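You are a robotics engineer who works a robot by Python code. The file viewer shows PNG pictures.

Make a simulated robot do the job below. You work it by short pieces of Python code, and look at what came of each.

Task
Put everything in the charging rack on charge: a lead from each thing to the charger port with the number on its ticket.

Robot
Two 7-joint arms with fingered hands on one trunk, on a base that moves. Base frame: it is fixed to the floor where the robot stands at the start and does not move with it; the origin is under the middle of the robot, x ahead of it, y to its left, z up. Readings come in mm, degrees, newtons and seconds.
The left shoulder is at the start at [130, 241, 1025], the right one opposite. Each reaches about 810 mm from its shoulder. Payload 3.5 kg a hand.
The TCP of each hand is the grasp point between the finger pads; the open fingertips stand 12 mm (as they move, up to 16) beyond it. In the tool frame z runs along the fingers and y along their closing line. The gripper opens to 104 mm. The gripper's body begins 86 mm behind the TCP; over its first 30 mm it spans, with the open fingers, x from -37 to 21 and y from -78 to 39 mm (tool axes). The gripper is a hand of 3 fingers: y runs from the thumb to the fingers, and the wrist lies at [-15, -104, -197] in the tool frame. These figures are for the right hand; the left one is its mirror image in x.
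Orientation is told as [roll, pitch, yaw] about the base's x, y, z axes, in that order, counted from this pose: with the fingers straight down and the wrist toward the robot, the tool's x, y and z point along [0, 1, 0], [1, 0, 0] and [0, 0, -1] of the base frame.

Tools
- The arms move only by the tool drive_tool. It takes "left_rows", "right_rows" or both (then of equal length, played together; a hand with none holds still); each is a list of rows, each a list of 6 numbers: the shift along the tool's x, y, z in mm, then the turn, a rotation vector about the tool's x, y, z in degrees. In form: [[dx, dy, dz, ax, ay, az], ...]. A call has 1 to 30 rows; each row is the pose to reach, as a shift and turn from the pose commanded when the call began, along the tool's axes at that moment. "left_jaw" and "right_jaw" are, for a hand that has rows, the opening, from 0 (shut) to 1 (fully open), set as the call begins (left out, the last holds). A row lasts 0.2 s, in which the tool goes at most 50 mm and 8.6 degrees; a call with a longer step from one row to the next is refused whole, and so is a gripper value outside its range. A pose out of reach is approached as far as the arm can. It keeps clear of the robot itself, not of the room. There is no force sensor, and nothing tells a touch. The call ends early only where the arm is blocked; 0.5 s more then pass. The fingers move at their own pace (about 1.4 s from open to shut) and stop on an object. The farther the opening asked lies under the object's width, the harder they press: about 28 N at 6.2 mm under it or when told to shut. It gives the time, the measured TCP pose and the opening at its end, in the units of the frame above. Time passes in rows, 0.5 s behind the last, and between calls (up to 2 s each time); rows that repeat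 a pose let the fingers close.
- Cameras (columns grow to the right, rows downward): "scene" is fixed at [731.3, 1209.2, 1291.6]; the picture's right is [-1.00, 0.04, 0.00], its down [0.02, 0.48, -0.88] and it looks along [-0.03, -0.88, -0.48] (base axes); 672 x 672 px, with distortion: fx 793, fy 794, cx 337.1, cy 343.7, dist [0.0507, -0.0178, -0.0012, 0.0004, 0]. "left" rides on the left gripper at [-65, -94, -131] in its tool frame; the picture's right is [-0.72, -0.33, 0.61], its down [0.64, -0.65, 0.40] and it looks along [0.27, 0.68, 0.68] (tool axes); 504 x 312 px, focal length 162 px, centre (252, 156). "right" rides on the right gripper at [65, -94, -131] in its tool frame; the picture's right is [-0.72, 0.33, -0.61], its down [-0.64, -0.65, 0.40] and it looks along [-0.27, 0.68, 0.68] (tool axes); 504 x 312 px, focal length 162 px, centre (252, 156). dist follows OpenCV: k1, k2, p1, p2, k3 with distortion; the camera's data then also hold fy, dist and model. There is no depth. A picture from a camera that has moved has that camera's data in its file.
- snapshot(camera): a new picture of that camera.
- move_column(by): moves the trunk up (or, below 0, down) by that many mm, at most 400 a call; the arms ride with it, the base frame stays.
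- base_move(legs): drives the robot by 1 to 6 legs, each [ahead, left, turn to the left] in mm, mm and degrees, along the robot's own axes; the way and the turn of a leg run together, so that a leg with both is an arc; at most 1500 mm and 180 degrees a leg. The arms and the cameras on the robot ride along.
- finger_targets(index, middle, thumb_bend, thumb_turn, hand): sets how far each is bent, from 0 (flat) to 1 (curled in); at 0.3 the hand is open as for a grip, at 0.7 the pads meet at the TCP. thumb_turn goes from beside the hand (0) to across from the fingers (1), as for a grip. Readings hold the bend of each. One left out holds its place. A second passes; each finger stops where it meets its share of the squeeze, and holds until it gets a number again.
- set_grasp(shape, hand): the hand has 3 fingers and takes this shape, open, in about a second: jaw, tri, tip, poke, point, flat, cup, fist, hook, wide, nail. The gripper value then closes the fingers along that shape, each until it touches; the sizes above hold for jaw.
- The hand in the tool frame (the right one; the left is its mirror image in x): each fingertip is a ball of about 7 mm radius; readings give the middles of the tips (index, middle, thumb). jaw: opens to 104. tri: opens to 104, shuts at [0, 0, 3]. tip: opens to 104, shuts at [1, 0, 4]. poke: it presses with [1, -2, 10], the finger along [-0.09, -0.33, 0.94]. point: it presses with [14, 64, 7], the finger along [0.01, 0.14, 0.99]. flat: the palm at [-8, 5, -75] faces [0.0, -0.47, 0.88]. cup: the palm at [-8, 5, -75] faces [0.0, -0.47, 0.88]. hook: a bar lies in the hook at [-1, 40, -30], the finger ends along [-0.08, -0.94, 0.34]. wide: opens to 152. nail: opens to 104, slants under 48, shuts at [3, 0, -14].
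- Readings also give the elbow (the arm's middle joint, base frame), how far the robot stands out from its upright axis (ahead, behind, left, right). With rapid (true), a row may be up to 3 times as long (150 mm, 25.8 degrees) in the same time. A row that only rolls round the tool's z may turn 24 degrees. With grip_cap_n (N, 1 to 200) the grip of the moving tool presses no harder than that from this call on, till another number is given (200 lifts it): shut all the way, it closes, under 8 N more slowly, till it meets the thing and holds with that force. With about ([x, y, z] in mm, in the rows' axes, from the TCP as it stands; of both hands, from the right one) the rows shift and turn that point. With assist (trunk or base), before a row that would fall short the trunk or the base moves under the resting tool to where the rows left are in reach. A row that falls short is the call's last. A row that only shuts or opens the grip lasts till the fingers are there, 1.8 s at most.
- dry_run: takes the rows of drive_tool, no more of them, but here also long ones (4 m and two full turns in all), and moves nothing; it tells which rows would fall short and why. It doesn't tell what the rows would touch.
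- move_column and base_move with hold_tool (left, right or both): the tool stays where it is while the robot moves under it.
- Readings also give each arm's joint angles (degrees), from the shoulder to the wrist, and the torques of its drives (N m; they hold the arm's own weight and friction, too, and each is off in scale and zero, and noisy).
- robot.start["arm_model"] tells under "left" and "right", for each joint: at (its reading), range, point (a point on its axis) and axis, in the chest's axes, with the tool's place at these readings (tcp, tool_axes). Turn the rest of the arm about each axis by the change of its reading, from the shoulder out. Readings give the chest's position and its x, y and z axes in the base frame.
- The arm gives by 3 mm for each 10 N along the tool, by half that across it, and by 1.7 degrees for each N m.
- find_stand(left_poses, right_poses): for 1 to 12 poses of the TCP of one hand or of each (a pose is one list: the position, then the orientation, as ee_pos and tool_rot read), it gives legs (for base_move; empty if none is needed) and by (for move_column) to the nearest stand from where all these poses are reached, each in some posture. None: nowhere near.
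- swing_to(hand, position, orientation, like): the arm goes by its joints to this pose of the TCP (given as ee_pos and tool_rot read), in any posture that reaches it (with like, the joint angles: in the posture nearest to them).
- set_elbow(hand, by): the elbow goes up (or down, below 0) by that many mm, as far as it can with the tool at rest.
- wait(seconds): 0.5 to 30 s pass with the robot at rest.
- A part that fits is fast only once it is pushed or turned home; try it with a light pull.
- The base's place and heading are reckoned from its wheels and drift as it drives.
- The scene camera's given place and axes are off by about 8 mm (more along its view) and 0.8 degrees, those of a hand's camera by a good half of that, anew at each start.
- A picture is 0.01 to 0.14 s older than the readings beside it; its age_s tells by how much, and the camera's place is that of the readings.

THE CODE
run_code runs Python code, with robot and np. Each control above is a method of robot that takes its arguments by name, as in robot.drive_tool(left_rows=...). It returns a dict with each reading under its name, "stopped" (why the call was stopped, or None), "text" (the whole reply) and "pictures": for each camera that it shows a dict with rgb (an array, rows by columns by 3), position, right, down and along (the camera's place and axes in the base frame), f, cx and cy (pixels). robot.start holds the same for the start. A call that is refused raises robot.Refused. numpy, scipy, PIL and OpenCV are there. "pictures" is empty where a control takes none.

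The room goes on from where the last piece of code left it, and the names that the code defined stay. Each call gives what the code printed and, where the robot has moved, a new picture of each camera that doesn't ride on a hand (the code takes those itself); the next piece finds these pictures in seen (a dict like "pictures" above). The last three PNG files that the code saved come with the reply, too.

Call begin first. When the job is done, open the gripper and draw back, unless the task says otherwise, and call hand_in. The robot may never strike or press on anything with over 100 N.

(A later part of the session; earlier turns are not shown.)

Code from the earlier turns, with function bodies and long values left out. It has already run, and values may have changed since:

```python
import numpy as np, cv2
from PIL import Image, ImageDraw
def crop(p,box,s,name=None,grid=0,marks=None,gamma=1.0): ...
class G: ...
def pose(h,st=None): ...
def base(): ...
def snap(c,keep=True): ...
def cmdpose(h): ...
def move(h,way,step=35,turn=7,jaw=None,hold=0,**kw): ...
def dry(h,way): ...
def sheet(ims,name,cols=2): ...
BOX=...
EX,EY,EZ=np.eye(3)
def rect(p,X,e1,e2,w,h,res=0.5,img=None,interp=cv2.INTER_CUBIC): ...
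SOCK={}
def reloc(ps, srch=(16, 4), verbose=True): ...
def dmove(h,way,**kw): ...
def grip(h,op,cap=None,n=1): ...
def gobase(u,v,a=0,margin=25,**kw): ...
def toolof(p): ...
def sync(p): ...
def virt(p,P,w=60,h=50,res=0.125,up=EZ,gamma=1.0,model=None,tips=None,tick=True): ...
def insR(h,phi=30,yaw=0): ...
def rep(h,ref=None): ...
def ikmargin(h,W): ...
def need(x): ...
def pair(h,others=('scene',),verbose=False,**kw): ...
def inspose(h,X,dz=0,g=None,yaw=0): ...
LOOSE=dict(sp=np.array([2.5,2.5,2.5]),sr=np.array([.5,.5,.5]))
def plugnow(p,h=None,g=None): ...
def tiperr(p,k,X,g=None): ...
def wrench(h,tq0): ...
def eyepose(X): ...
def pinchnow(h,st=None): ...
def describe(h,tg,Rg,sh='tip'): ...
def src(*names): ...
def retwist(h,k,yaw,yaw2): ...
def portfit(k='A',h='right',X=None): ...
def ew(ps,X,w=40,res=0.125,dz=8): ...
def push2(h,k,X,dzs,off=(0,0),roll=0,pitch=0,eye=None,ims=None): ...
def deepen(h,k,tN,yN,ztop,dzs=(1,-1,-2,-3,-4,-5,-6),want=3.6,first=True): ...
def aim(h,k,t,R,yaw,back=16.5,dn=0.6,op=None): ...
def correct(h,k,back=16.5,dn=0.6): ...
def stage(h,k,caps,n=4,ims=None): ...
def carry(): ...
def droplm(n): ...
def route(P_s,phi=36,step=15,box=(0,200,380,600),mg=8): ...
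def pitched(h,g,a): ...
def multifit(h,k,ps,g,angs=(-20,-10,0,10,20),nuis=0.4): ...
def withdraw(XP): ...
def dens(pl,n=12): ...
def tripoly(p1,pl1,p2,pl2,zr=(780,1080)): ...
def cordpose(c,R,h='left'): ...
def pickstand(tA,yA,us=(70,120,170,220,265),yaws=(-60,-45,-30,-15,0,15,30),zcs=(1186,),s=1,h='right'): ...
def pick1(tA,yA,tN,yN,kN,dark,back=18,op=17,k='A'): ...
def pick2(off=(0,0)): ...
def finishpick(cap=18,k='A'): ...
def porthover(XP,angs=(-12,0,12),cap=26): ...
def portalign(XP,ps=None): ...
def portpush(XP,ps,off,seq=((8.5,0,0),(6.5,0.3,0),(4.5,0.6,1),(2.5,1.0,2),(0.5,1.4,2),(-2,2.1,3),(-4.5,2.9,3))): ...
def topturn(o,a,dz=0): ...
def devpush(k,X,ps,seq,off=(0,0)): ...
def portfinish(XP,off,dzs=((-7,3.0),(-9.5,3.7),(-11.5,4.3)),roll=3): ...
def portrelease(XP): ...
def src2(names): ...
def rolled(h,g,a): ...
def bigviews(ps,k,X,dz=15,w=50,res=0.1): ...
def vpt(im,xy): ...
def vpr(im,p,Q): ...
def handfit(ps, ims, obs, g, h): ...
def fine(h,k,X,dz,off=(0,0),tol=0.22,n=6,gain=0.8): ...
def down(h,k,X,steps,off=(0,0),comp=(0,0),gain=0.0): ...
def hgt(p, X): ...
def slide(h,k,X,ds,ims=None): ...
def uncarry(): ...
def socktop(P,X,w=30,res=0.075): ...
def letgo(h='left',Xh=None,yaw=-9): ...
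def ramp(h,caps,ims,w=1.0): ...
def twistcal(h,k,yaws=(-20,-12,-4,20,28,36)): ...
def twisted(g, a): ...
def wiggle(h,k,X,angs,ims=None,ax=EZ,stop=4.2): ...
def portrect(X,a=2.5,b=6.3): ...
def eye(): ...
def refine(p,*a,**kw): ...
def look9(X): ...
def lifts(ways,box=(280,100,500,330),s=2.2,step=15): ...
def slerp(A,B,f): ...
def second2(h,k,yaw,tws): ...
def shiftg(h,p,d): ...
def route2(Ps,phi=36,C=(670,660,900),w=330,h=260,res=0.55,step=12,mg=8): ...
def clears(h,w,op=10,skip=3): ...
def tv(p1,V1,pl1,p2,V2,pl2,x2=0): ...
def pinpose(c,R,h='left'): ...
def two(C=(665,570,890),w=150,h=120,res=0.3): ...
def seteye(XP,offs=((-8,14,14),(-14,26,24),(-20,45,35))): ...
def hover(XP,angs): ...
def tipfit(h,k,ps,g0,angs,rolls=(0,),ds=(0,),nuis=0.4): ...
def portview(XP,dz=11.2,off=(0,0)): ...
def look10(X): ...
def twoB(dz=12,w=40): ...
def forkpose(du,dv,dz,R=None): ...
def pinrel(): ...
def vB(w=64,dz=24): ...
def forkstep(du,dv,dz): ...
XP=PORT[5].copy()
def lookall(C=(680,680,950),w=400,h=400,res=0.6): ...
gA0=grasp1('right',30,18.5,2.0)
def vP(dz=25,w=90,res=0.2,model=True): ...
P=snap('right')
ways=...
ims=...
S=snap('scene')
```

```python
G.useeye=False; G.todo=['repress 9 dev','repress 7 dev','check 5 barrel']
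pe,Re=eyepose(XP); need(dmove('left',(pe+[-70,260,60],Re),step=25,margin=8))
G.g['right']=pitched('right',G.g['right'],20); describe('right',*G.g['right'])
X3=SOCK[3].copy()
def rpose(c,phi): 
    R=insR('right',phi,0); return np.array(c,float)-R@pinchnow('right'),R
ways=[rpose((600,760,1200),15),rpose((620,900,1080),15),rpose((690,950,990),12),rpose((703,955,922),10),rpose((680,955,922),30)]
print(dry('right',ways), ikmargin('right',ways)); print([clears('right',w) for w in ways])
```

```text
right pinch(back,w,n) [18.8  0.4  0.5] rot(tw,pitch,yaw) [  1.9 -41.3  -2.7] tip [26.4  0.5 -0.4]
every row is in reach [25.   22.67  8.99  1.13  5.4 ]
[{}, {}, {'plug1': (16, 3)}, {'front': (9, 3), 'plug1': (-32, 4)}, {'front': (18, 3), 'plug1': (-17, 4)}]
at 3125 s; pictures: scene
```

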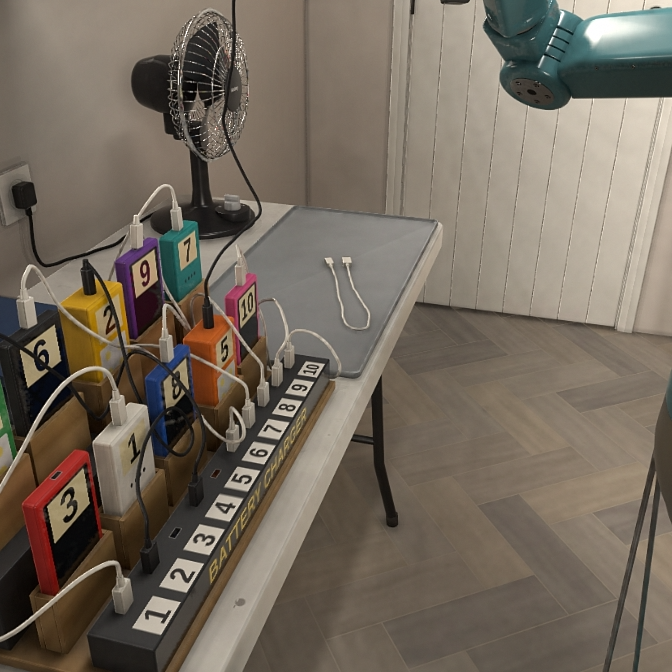

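```python
print(pose('left')[0].round(), S['position'].round())
need(gobase(75,840,0,hold_tool='right')); print(reloc([snap('left'),snap('right')]),base(),pose('right')[0].round(),pose('left')[0].round())
print(ikmargin('right',ways)); ims=[]
for w in [rpose((590,760,1200),15),rpose((590,900,1090),15),rpose((640,955,1010),12)]:
    need(dmove('right',w,step=14,hold=2,margin=8)); ims+=[crop(snap('scene'),(0,60,330,560),1.8)]
sheet(ims,'a.png',3); rep('right')
```

```text
[ 370. 1073.  831.] [ 324. 1380. 1297.]
left no landmarks
right no landmarks
reloc: no landmarks
False [ 74.25 845.59  -0.12] [ 611.  620. 1250.] [ 389. 1180.  832.]
[16.29 25.   25.   25.   25.  ]
right  op 8.0 [0.9, 10.6, 3.6] [-0.1, -14.0, 2.5]
at 3137 s; pictures: scene, a.png
```

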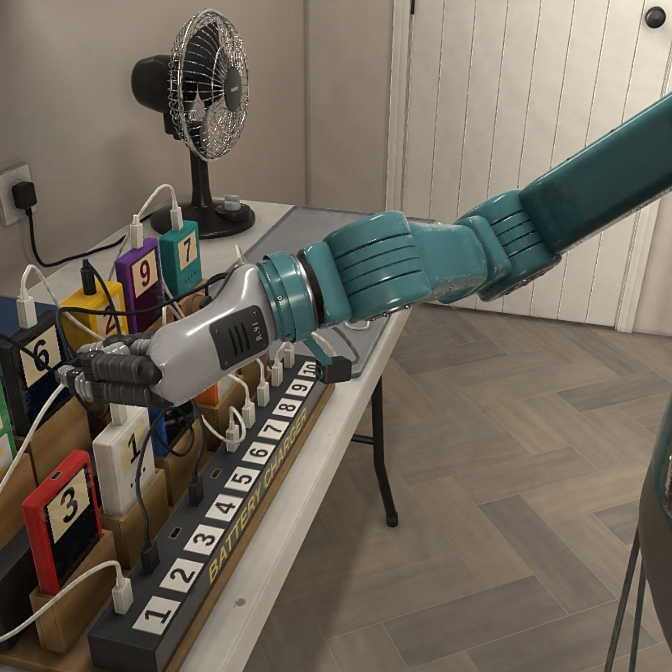

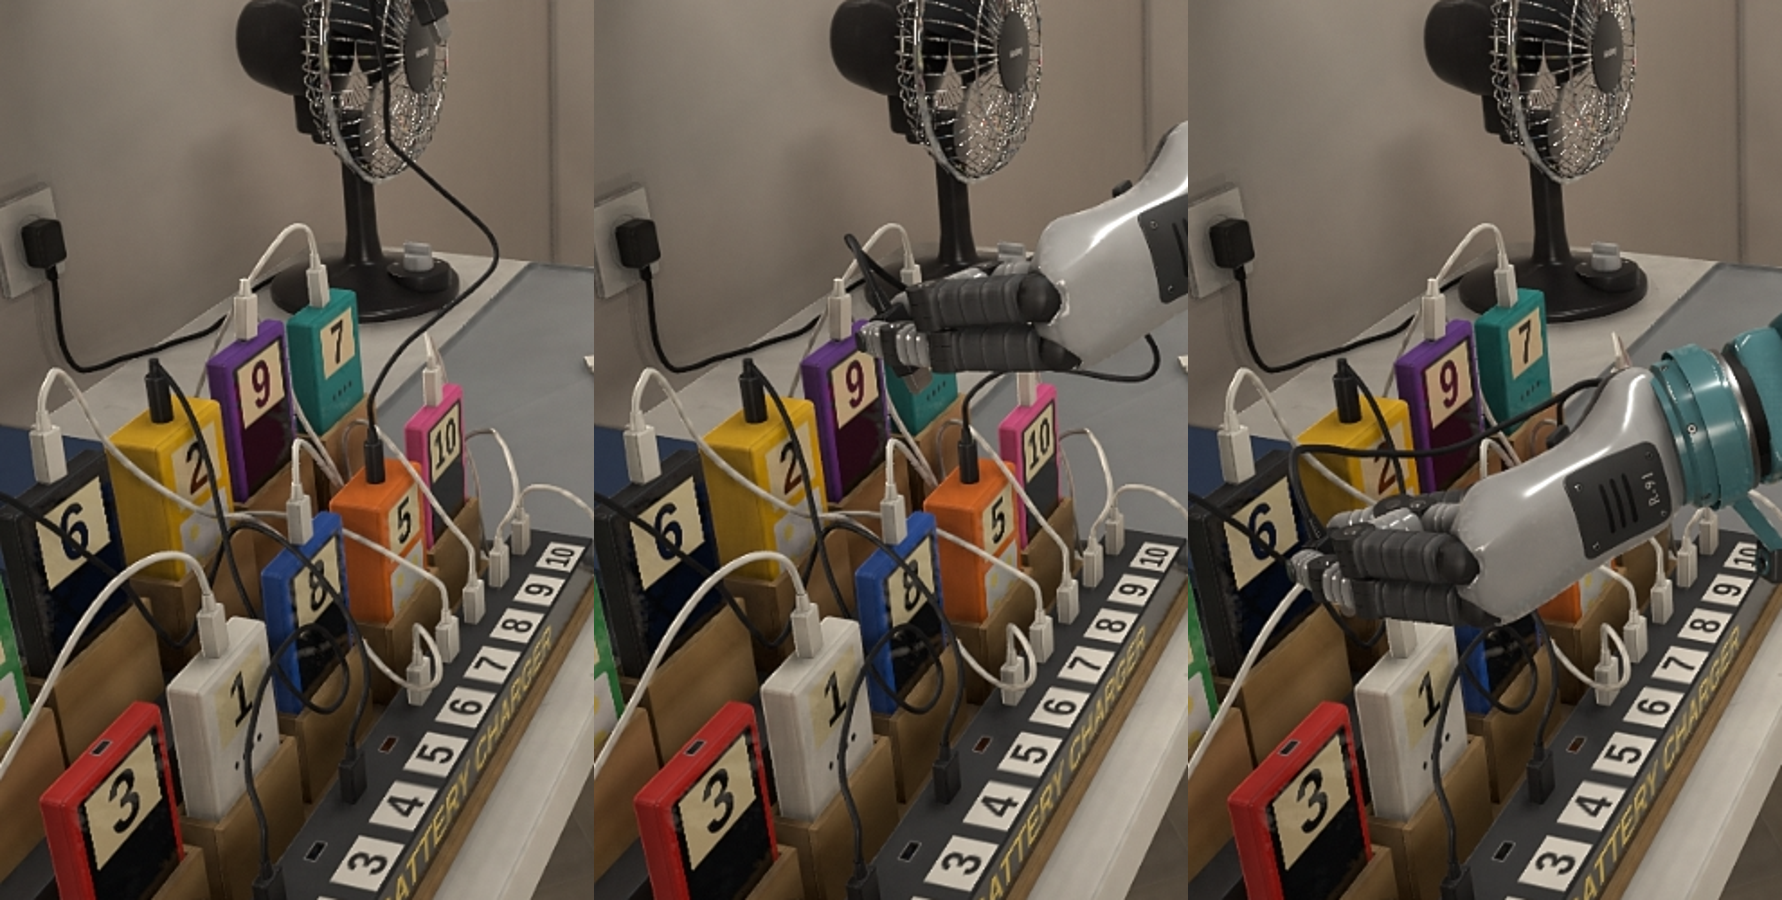

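```python
print(reloc([snap('right')]),base())
need(dmove('right',rpose((680,958,965),12),step=8,hold=2,margin=-40))
ps=pair('right',('scene',),**LOOSE); print(ps[0].get('nlm'))
o,m=rect(ps[1],X3,EX*1.0,-EY*1.0,60,100,0.2); im=Image.fromarray(o); dr=ImageDraw.Draw(im)
for a_ in range(-25,26,5): dr.line([150+a_/0.2,0,150+a_/0.2,12 if a_==0 else 5],fill=(255,255,0))
t_,R_=plugnow(ps[0])
sheet([im]+[virt(p,X3+[5,0,30],100,100,0.2,gamma=0.55,model=('A',t_,R_),tips=[(X3,1)]) for p in ps],'a.png',3)
```

```text
right dx [ 0.42  2.86  0.07  0.05 -0.   -0.24] lm 7/8 med 0.10
True [ 74.57 850.32  -0.37]
8
at 3140 s; pictures: scene, a.png
```

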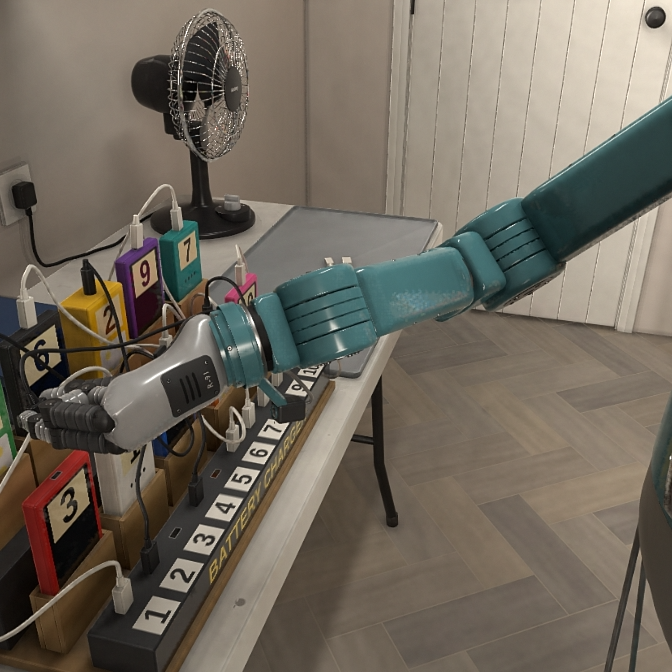

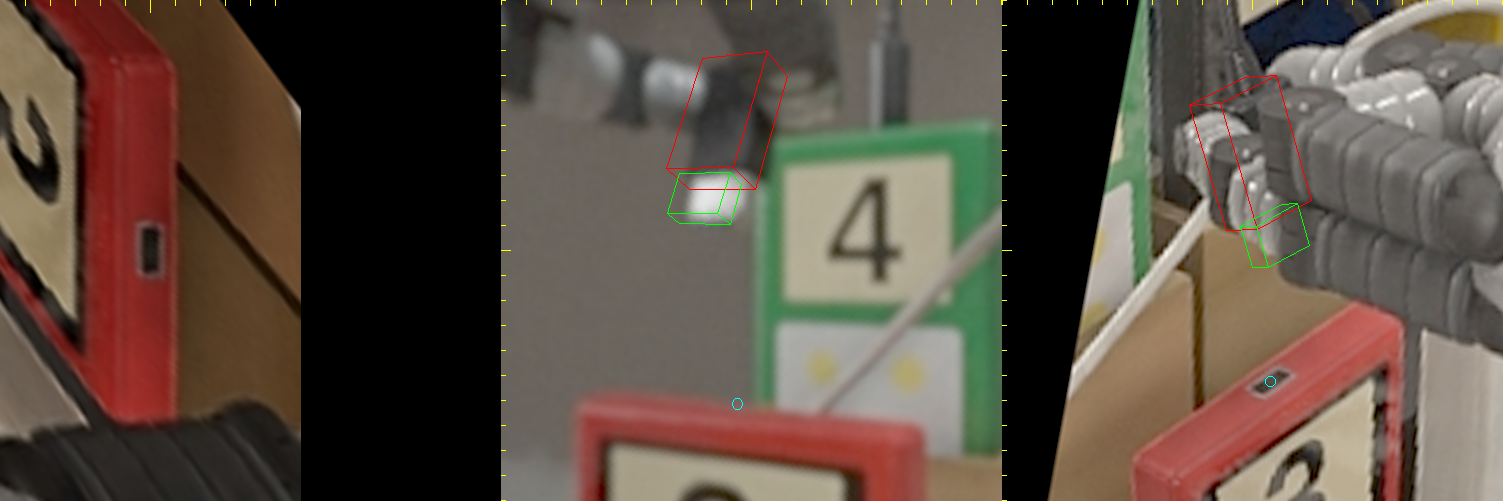

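```python
sync(ps[0])
need(move('right',[rpose((700,958,945),12),rpose((701,958,921.5),12)],step=5,hold=2)); G.tq0=np.array(G.st['right_joint torques'])
def v3():
    ps=pair('right',('scene',),**LOOSE); t_,R_=plugnow(ps[0]); a,A=toolof(ps[0]); print('pinch',(a+A@pinchnow('right')-X3).round(1),'F',wrench('right',G.tq0).round(1),ps[0].get('nlm')); rep('right'); G.ps=ps
    return [virt(p,X3+[5,0,10],70,70,0.16,gamma=0.55,tips=[(X3,1)]) for p in ps]
sheet(v3(),'a.png')
```

```text
pinch [25.4  2.9 19.8] F [-0. -0. -0.] 8
right  op 8.0 [0.9, 10.6, 3.6] [-0.1, -14.0, 2.5]
at 3142 s; pictures: scene, a.png
```

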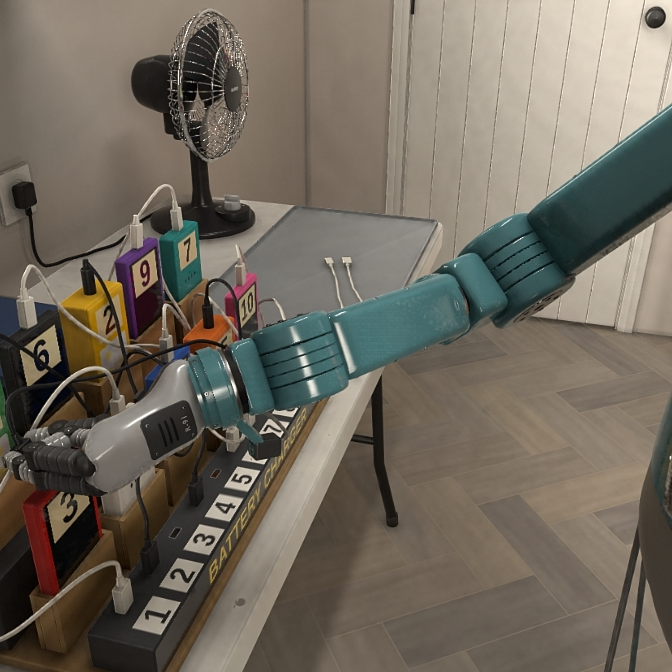

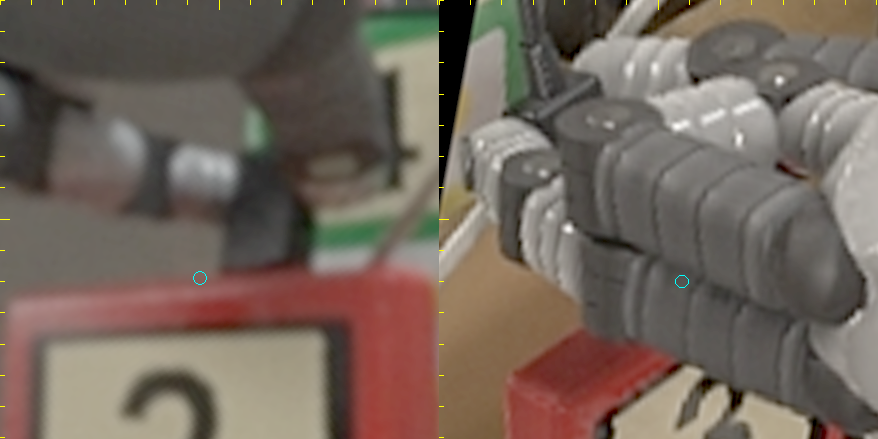

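```python
grip('right',0,cap=9,n=3); ims=[]
for u_,z_,ph in [(694,921.5,13),(688,922.5,16),(682,923.3,19)]:
    need(move('right',rpose((u_,958,z_),ph),step=2,turn=1.5,hold=1)); ims+=v3()
sheet(ims[0::2]+ims[1::2],'a.png',3)
```

```text
pinch [19.3  1.8 20.4] F [ 2.5  2.4 -0.7] 8
right  op 5.5 [-0.3, 12.3, 4.7] [-1.4, -14.8, 4.0]
pinch [14.   2.7 20.9] F [ 2.7  2.7 -1. ] 8
right  op 5.6 [-0.3, 12.3, 4.7] [-1.4, -14.8, 4.0]
pinch [ 7.9  2.8 21.9] F [ 1.6  1.1 -0. ] 8
right  op 5.6 [-0.3, 12.3, 4.7] [-1.4, -14.8, 4.0]
at 3147 s; pictures: scene, a.png
```

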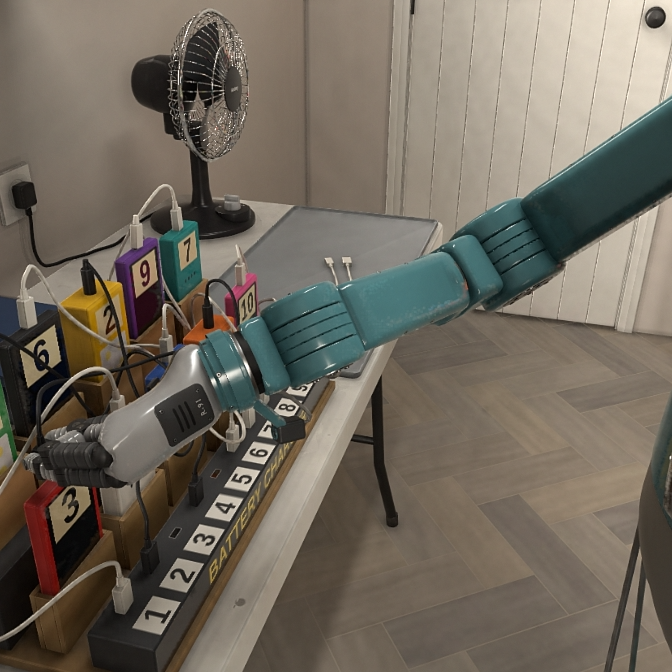

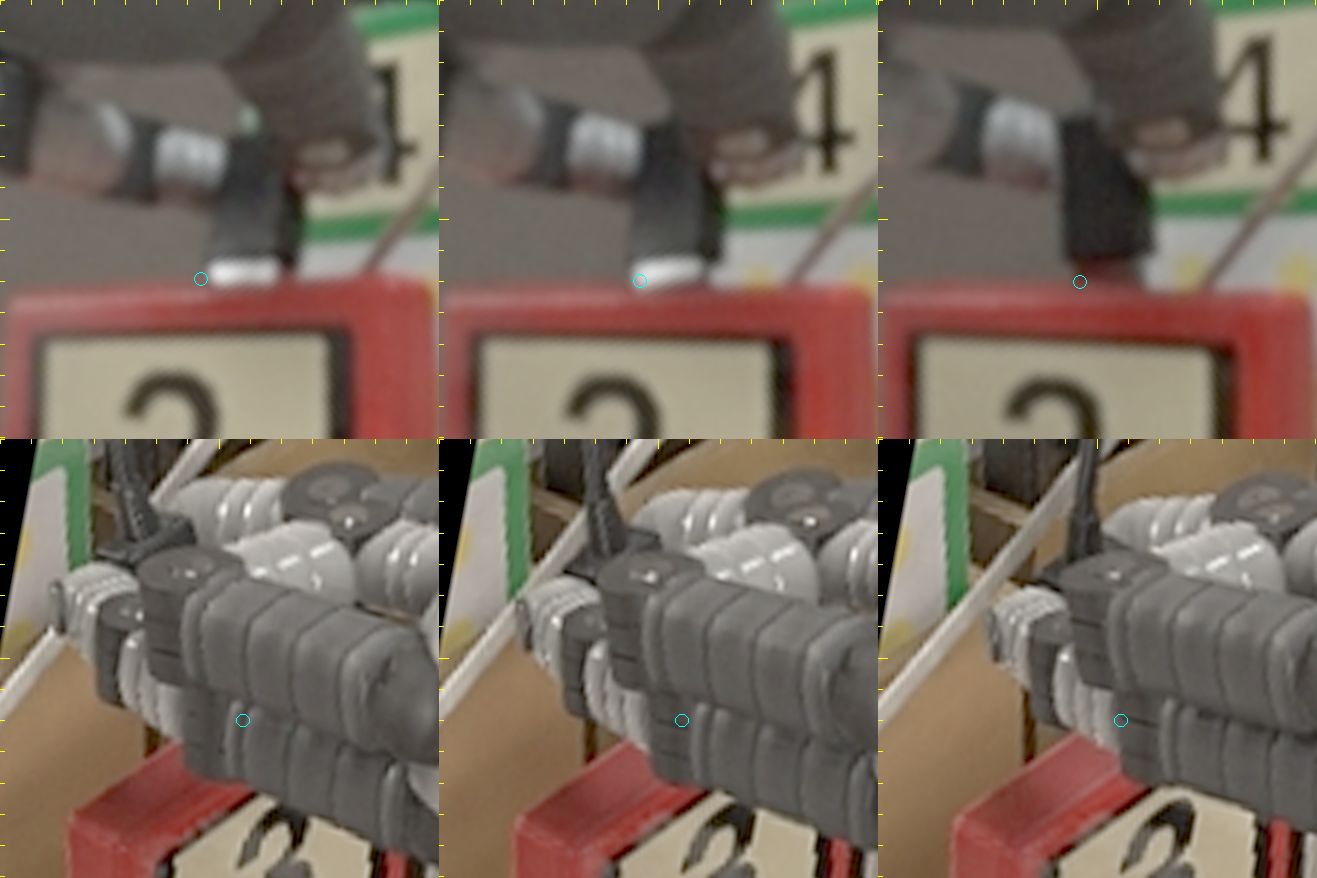

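```python
need(move('right',rpose((682,958,923.3),31),step=2,turn=1.5,hold=1)); ims=v3()
for c_ in (14,19,24): grip('right',0,cap=c_,n=2)
need(move('right',[rpose((685,958,928),31),rpose((680,955,960),31)],step=4,hold=2)); ims+=v3()
ps=G.ps; g=multifit('right','A',ps,gA0,angs=(-10,0,10),nuis=1.0); sheet(ims+[i.resize((438,438),Image.BICUBIC) for i in G.ims],'a.png',4)
```

```text
pinch [ 8.5  2.4 22.1] F [-2.4  0.3  0.4] 9
right  op 5.6 [-0.3, 12.3, 4.7] [-0.7, -14.3, 3.2]
pinch [ 3.9  0.7 59. ] F [-4.  -0.5  0.5] 9
right  op 5.2 [1.3, 10.3, 4.7] [-1.0, -14.0, 3.2]
[10.8, 7.9, 6.9]
right pinch(back,w,n) [18.2  1.   3.6] rot(tw,pitch,yaw) [ -0.8 -13.7   3.3] tip [24.2 -2.1 15. ]
at 3153 s; pictures: scene, a.png
```

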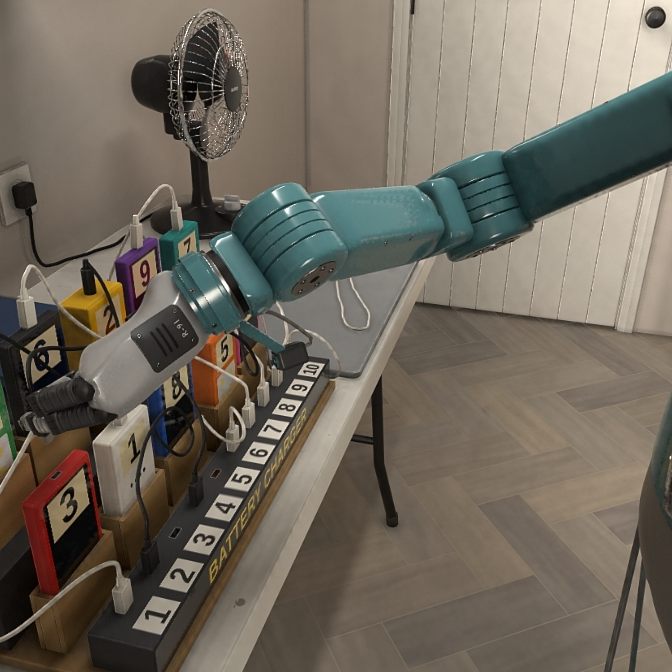

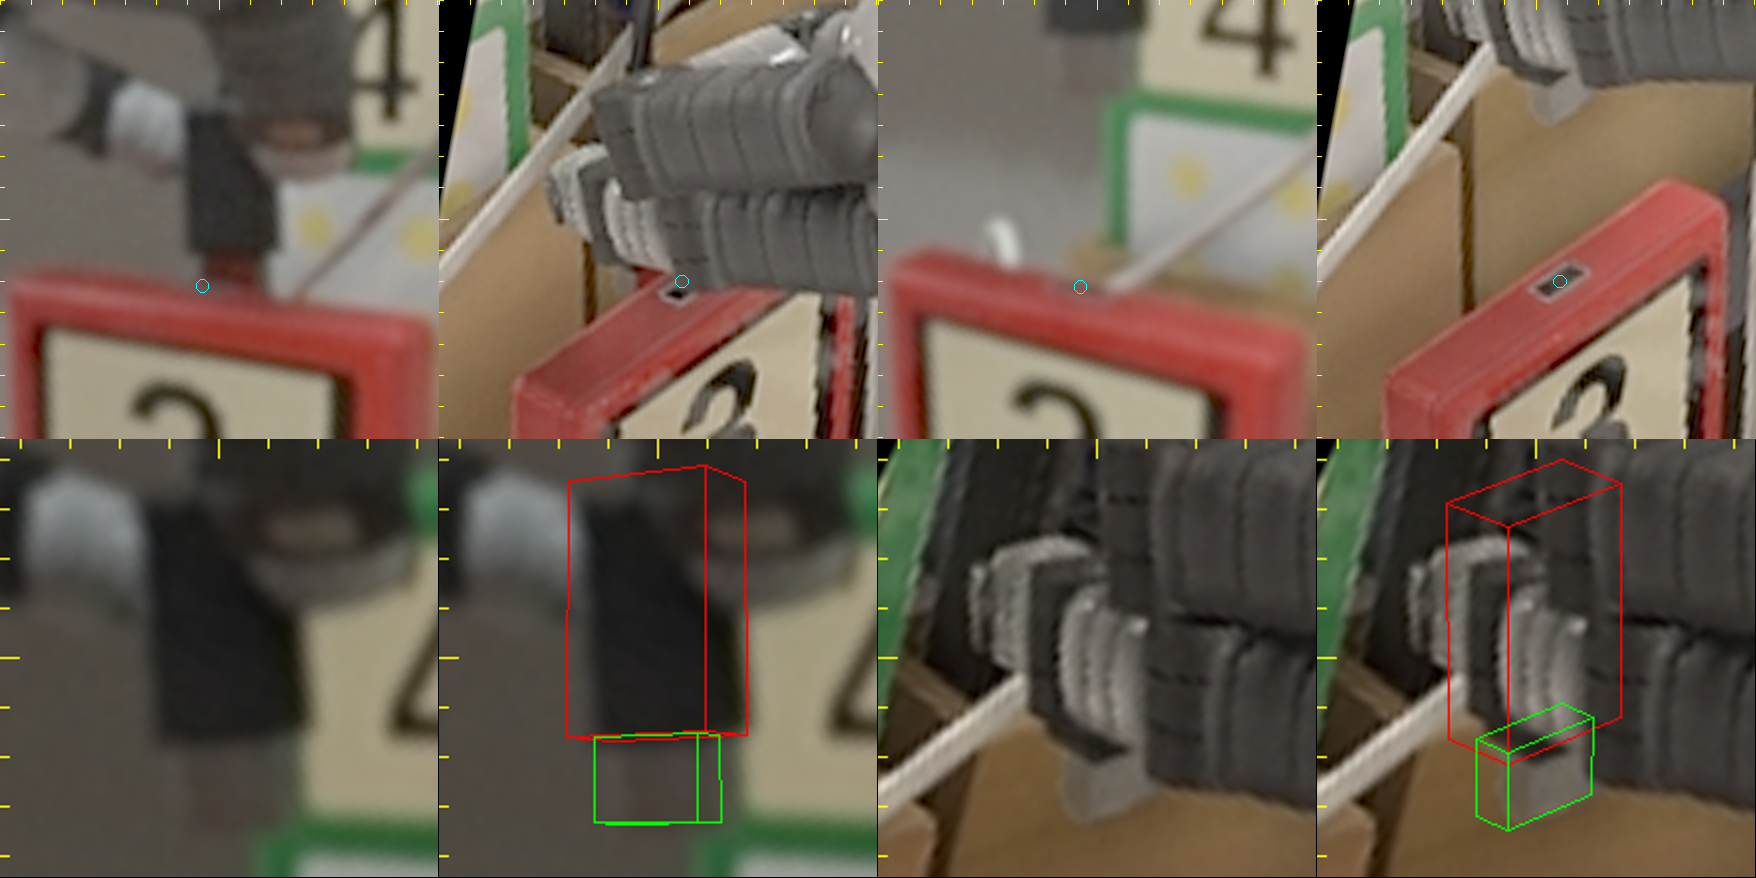

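```python
ims=[]
for w in [rpose((630,950,1030),25),rpose((585,880,1040),25),rpose((570,800,990),25)]:
    need(dmove('right',w,step=12,hold=2,margin=8)); ims+=[crop(snap('scene'),(0,120,400,560),1.5)]
sheet(ims,'a.png',3); rep('right')
```

```text
NOT CLEAR (-1, 'plug1', 0)
Traceback (most recent call last):
  File "code510", line 4, in <module>
    need(dmove('right',w,step=12,hold=2,margin=8)); ims+=[crop(snap('scene'),(0,120,400,560),1.5)]
    ~~~~^^^^^^^^^^^^^^^^^^^^^^^^^^^^^^^^^^^^^^^^^^
RuntimeError: step failed
at 3153 s; pictures: scene
```

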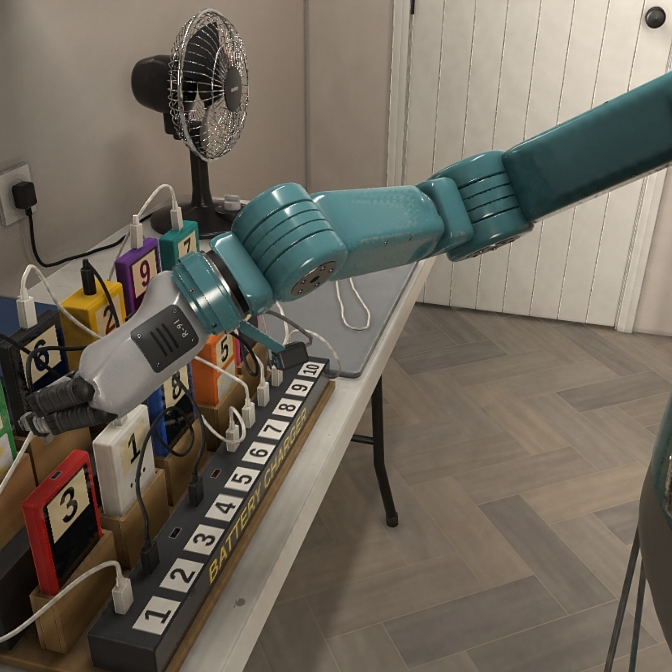

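```python
need(move('right',rpose((660,955,1000),28),step=10,hold=1)); ims=[]
for w in [rpose((630,950,1030),25),rpose((585,880,1040),25),rpose((570,800,990),25)]:
    need(dmove('right',w,step=12,hold=2,margin=8)); ims+=[crop(snap('scene'),(0,120,400,560),1.5)]
sheet(ims,'a.png',3); rep('right')
```

```text
right  op 5.3 [1.3, 10.3, 4.7] [-0.3, -14.5, 2.9]
at 3160 s; pictures: scene, a.png
```

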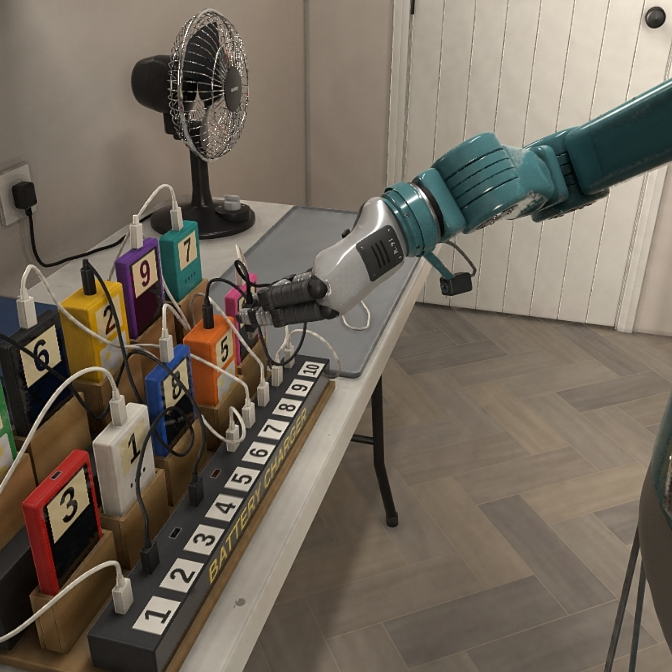

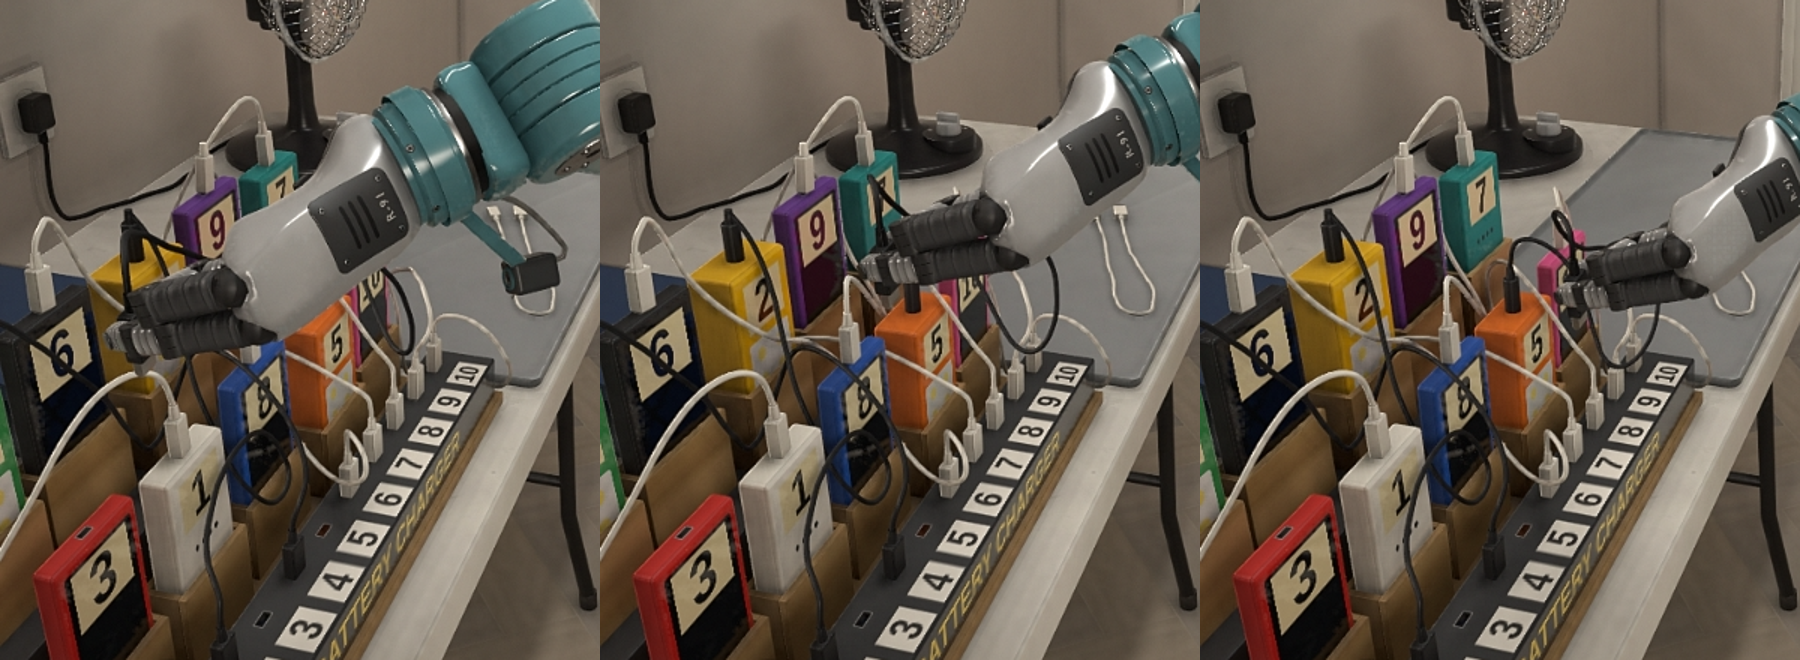

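```python
need(gobase(55,XP[1]-55,0,hold_tool='right')); print(reloc([snap('left'),snap('right')]),base(),pose('right')[0].round())
Lp=seteye(XP)
need(move('right',[inspose('right',XP+[-30,5,0],110),inspose('right',XP+[-8,6,0],65)],step=10,hold=2))
ps=pair('right',('left',),**LOOSE); sync(ps[0]); t_,R_=plugnow(ps[0]); print([p.get('nlm') for p in ps]); rep('right')
sheet([virt(p,XP+[0,0,45],150,150,0.25,gamma=0.55,model=('A',t_,R_),tips=portrect(XP)) for p in ps],'a.png')
```

```text
left dx [-2.28 -0.32 -0.71  0.08  0.03  0.69] lm 4/4 med 0.06
right dx [-0.5  -0.71 -1.75  0.01  0.02  0.2 ] lm 13/16 med 0.16
True [ 51.4  721.3   -0.15] [565. 800. 992.]
left dx [ 1.22 -0.54 -1.48  0.04  0.27  0.23] lm 6/7 med 0.11
[11, 5]
right  op 5.1 [1.3, 10.3, 4.7] [-0.7, -14.0, 2.3]
at 3171 s; pictures: scene, a.png
```

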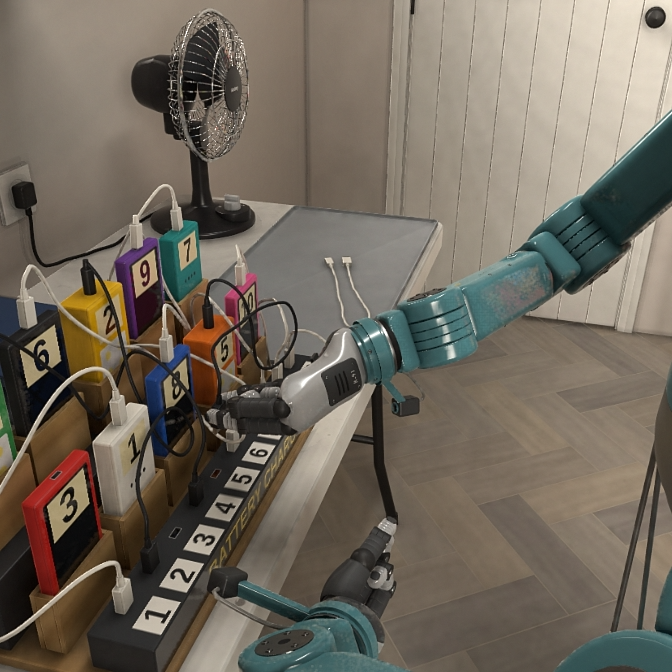

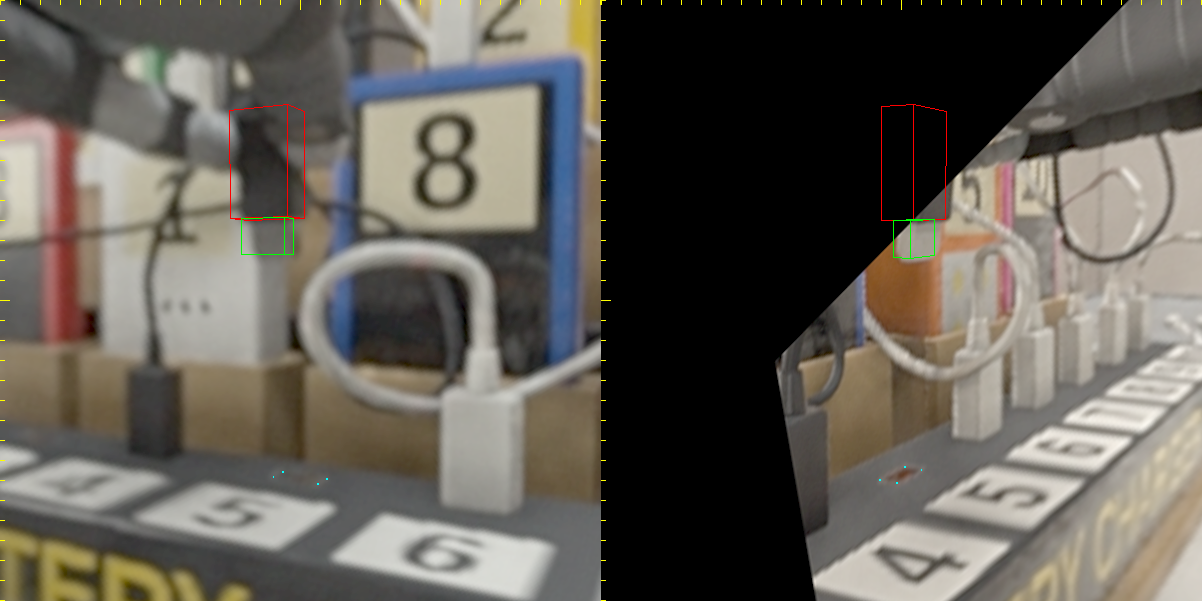

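```python
need(move('right',[inspose('right',XP+[-3,9,0],50),inspose('right',XP+[0,9,0],24)],step=5,hold=1))
need(move('right',[inspose('right',XP,22)],step=3,hold=2))
ps=pair('right',('left',),**LOOSE); multifit('right','A',ps,G.g['right'],angs=(-6,0,6)); print('err',*[x.round(1) for x in tiperr(ps[0],'A',XP)],ps[0].get('nlm'),ps[1].get('nlm'))
t_,R_=plugnow(ps[0]); im=[]
for q in ps: im+=[virt(q,XP+[0,0,20],60,60,0.12,gamma=0.5,tips=portrect(XP)),virt(q,XP+[0,0,20],60,60,0.12,gamma=0.5,model=('A',t_,R_))]
sheet(im,'a.png'); rep('right')
```

```text
[8.7, 8.4, 10.1]
right pinch(back,w,n) [18.7 -0.9  3.5] rot(tw,pitch,yaw) [ -1.6 -14.    3. ] tip [24.6 -3.8 14.9]
err [-1.  -1.3 11.6] [0.4 0.3 0.6] 8 4
right  op 5.1 [1.3, 10.3, 4.7] [-0.7, -14.0, 2.3]
at 3175 s; pictures: scene, a.png
```

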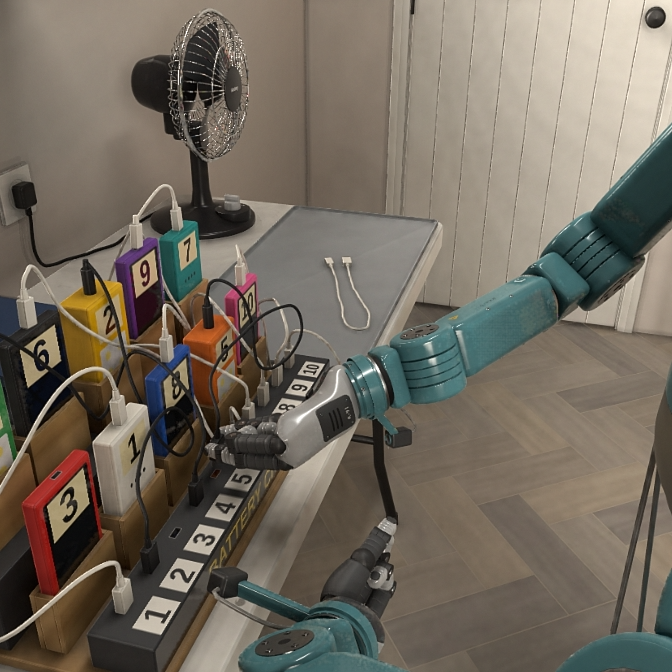

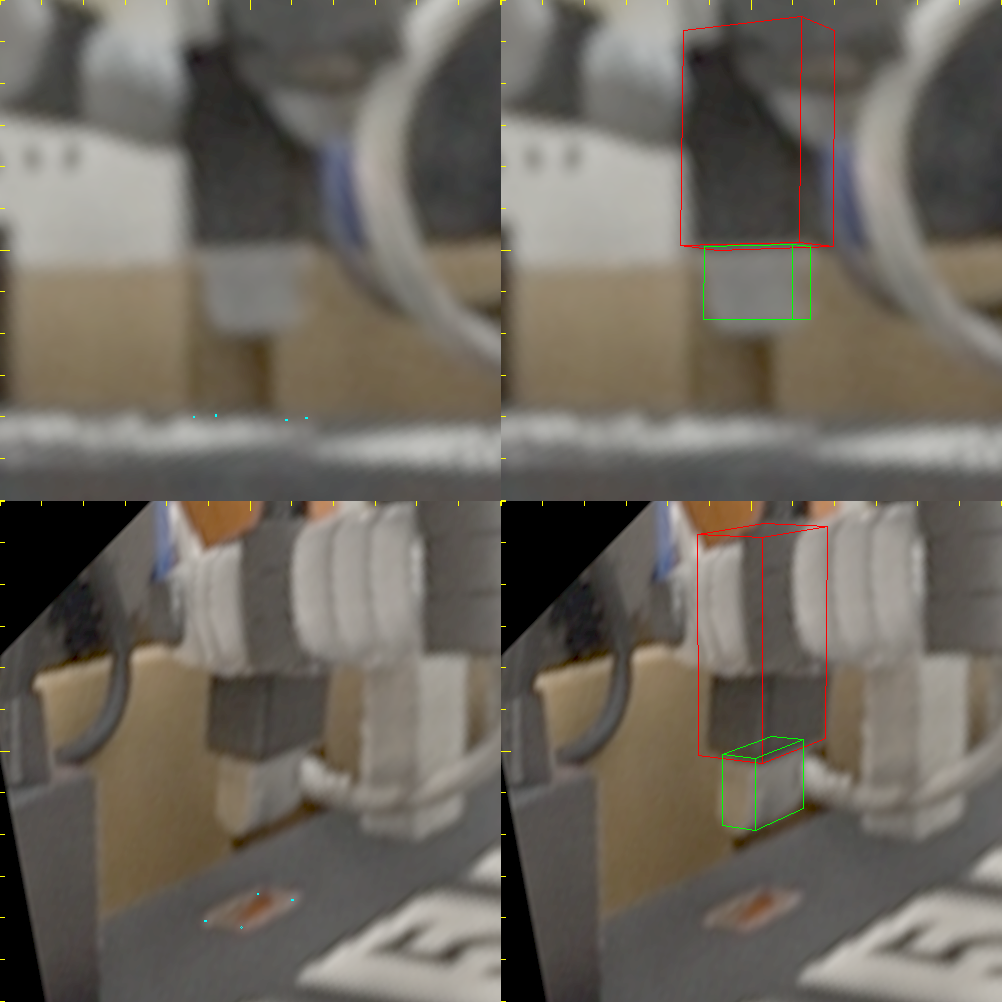

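```python
ps=portview(XP,dz=12.0)
```

```text
[-1.02 -1.34  4.33] [-0.08 -0.07  1.67] [ 0.59 -0.01 -0.42] 
[ 0.6  -0.01  3.58] [-0.35 -0.27  1.81] [-0.39 -0.2   0.92] [0.54 0.36 0.21] [-0.51 -0.08  0.11] [-0.65 -0.07  0.08] 
err [-0.7 -0.1  3.4] [0.3 0.3 0.6] 8 4
at 3179 s; pictures: scene, a.png
```

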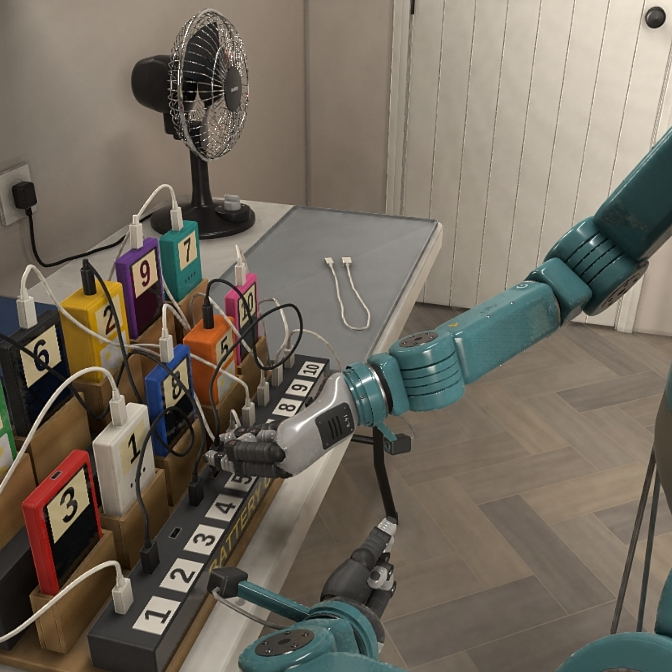

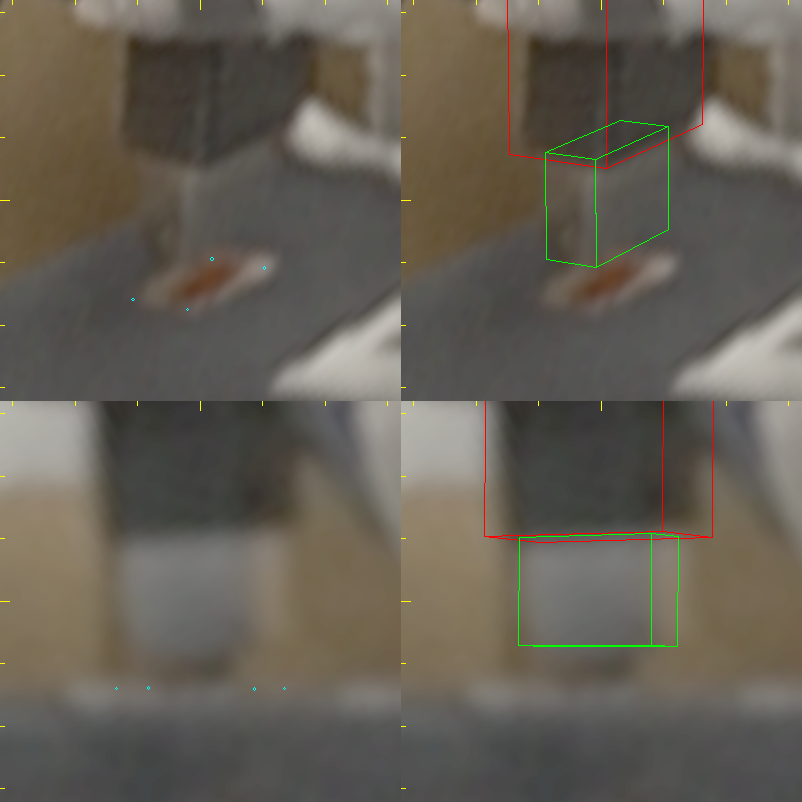

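```python
sync(ps[0]); G.tq0=np.array(G.st['right_joint torques']); ims=[]; off=(-1.0,0.0)
push2('right','A',XP,[10],off=off,eye='left',ims=ims); ims=[ims[1]]; ims+=[look9(XP)]
push2('right','A',XP,[8,6.5],off=off); ims+=[look9(XP)]
push2('right','A',XP,[4.5],off=(off[0],off[1]-0.4),roll=1); ims+=[look9(XP)]
sheet(ims,'a.png')
```

```text
cmd 10.0 pinch [-3.9  0.6 28.6] F [-0.1 -0.4  0.3] lm 8 [1.3, 10.3, 4.7] [-0.7, -14.0, 2.3]
cmd 8.0 pinch [-4.4  0.8 27.3] F [-0.8 -0.6  1.3] lm 8 [1.3, 10.3, 4.7] [-0.7, -14.0, 2.3]
cmd 6.5 pinch [-4.1  2.5 25. ] F [ 0.9 -0.4 -0.7] lm 8 [5.2, 7.2, 3.8] [-7.8, -7.7, 1.1]
cmd 4.5 pinch [-3.8  1.8 23.4] F [-0.1 -0.6  0.1] lm 8 [1.1, 9.3, 3.4] [-2.5, -11.5, 3.2]
at 3185 s; pictures: scene, a.png
```

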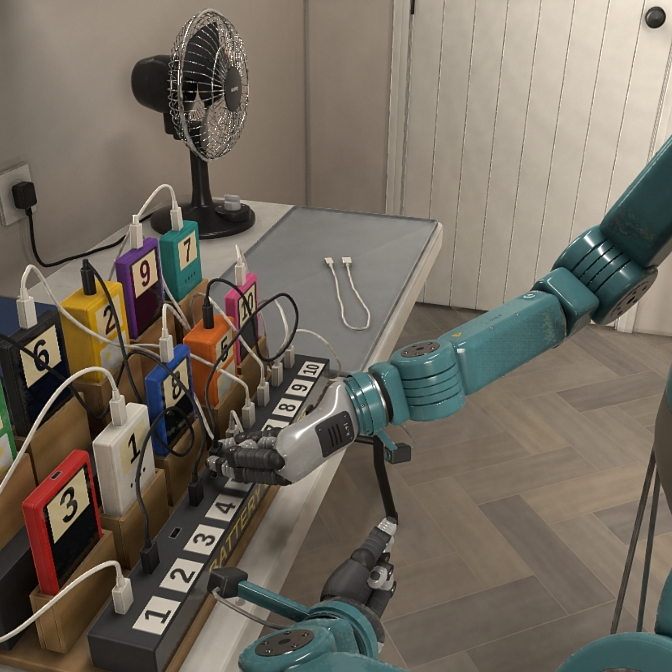

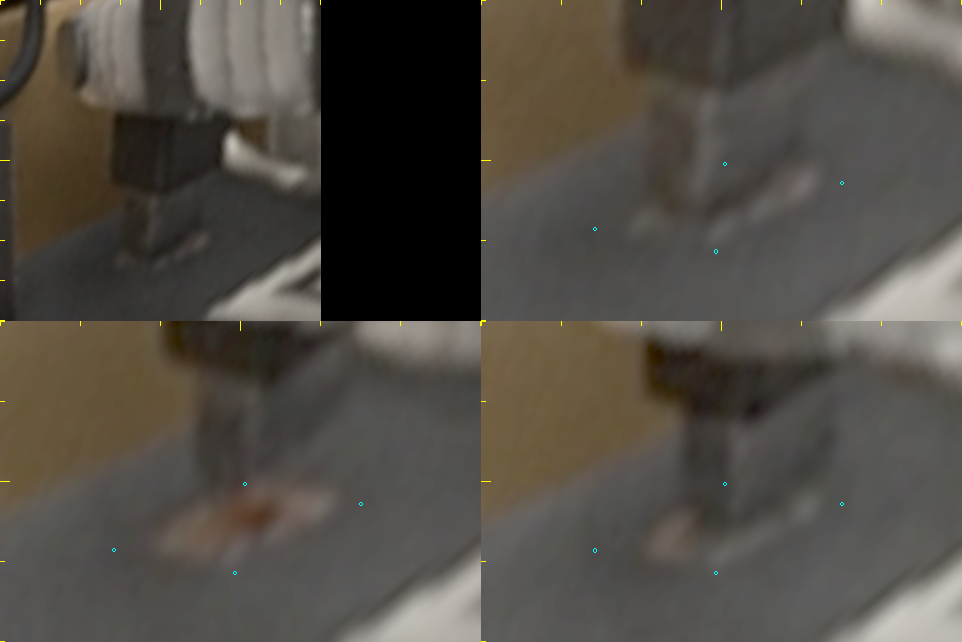

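```python
grip('right',0,cap=14,n=2); rep('right')
p_,R_=cmdpose('right'); need(move('right',(p_+[0,0,10],R_),step=3,hold=2)); rep('right')
ps=pair('right',('left','scene'),**LOOSE); t_,R_=plugnow(ps[0]); im=[]
for q in ps[:2]: im+=[virt(q,XP+[0,0,22],60,60,0.12,gamma=0.5,tips=portrect(XP)),virt(q,XP+[0,0,22],60,60,0.12,gamma=0.5,model=('A',t_,R_))]
im+=[virt(ps[2],XP+[0,0,30],60,60,0.12,gamma=0.5)]
sheet(im,'a.png',3)
```

```text
right  op 4.3 [1.0, 10.2, 5.7] [-0.8, -11.8, 3.2]
right  op 1.9 [2.4, 9.7, 5.1] [-0.8, -11.8, 3.2]
at 3193 s; pictures: scene, a.png
```

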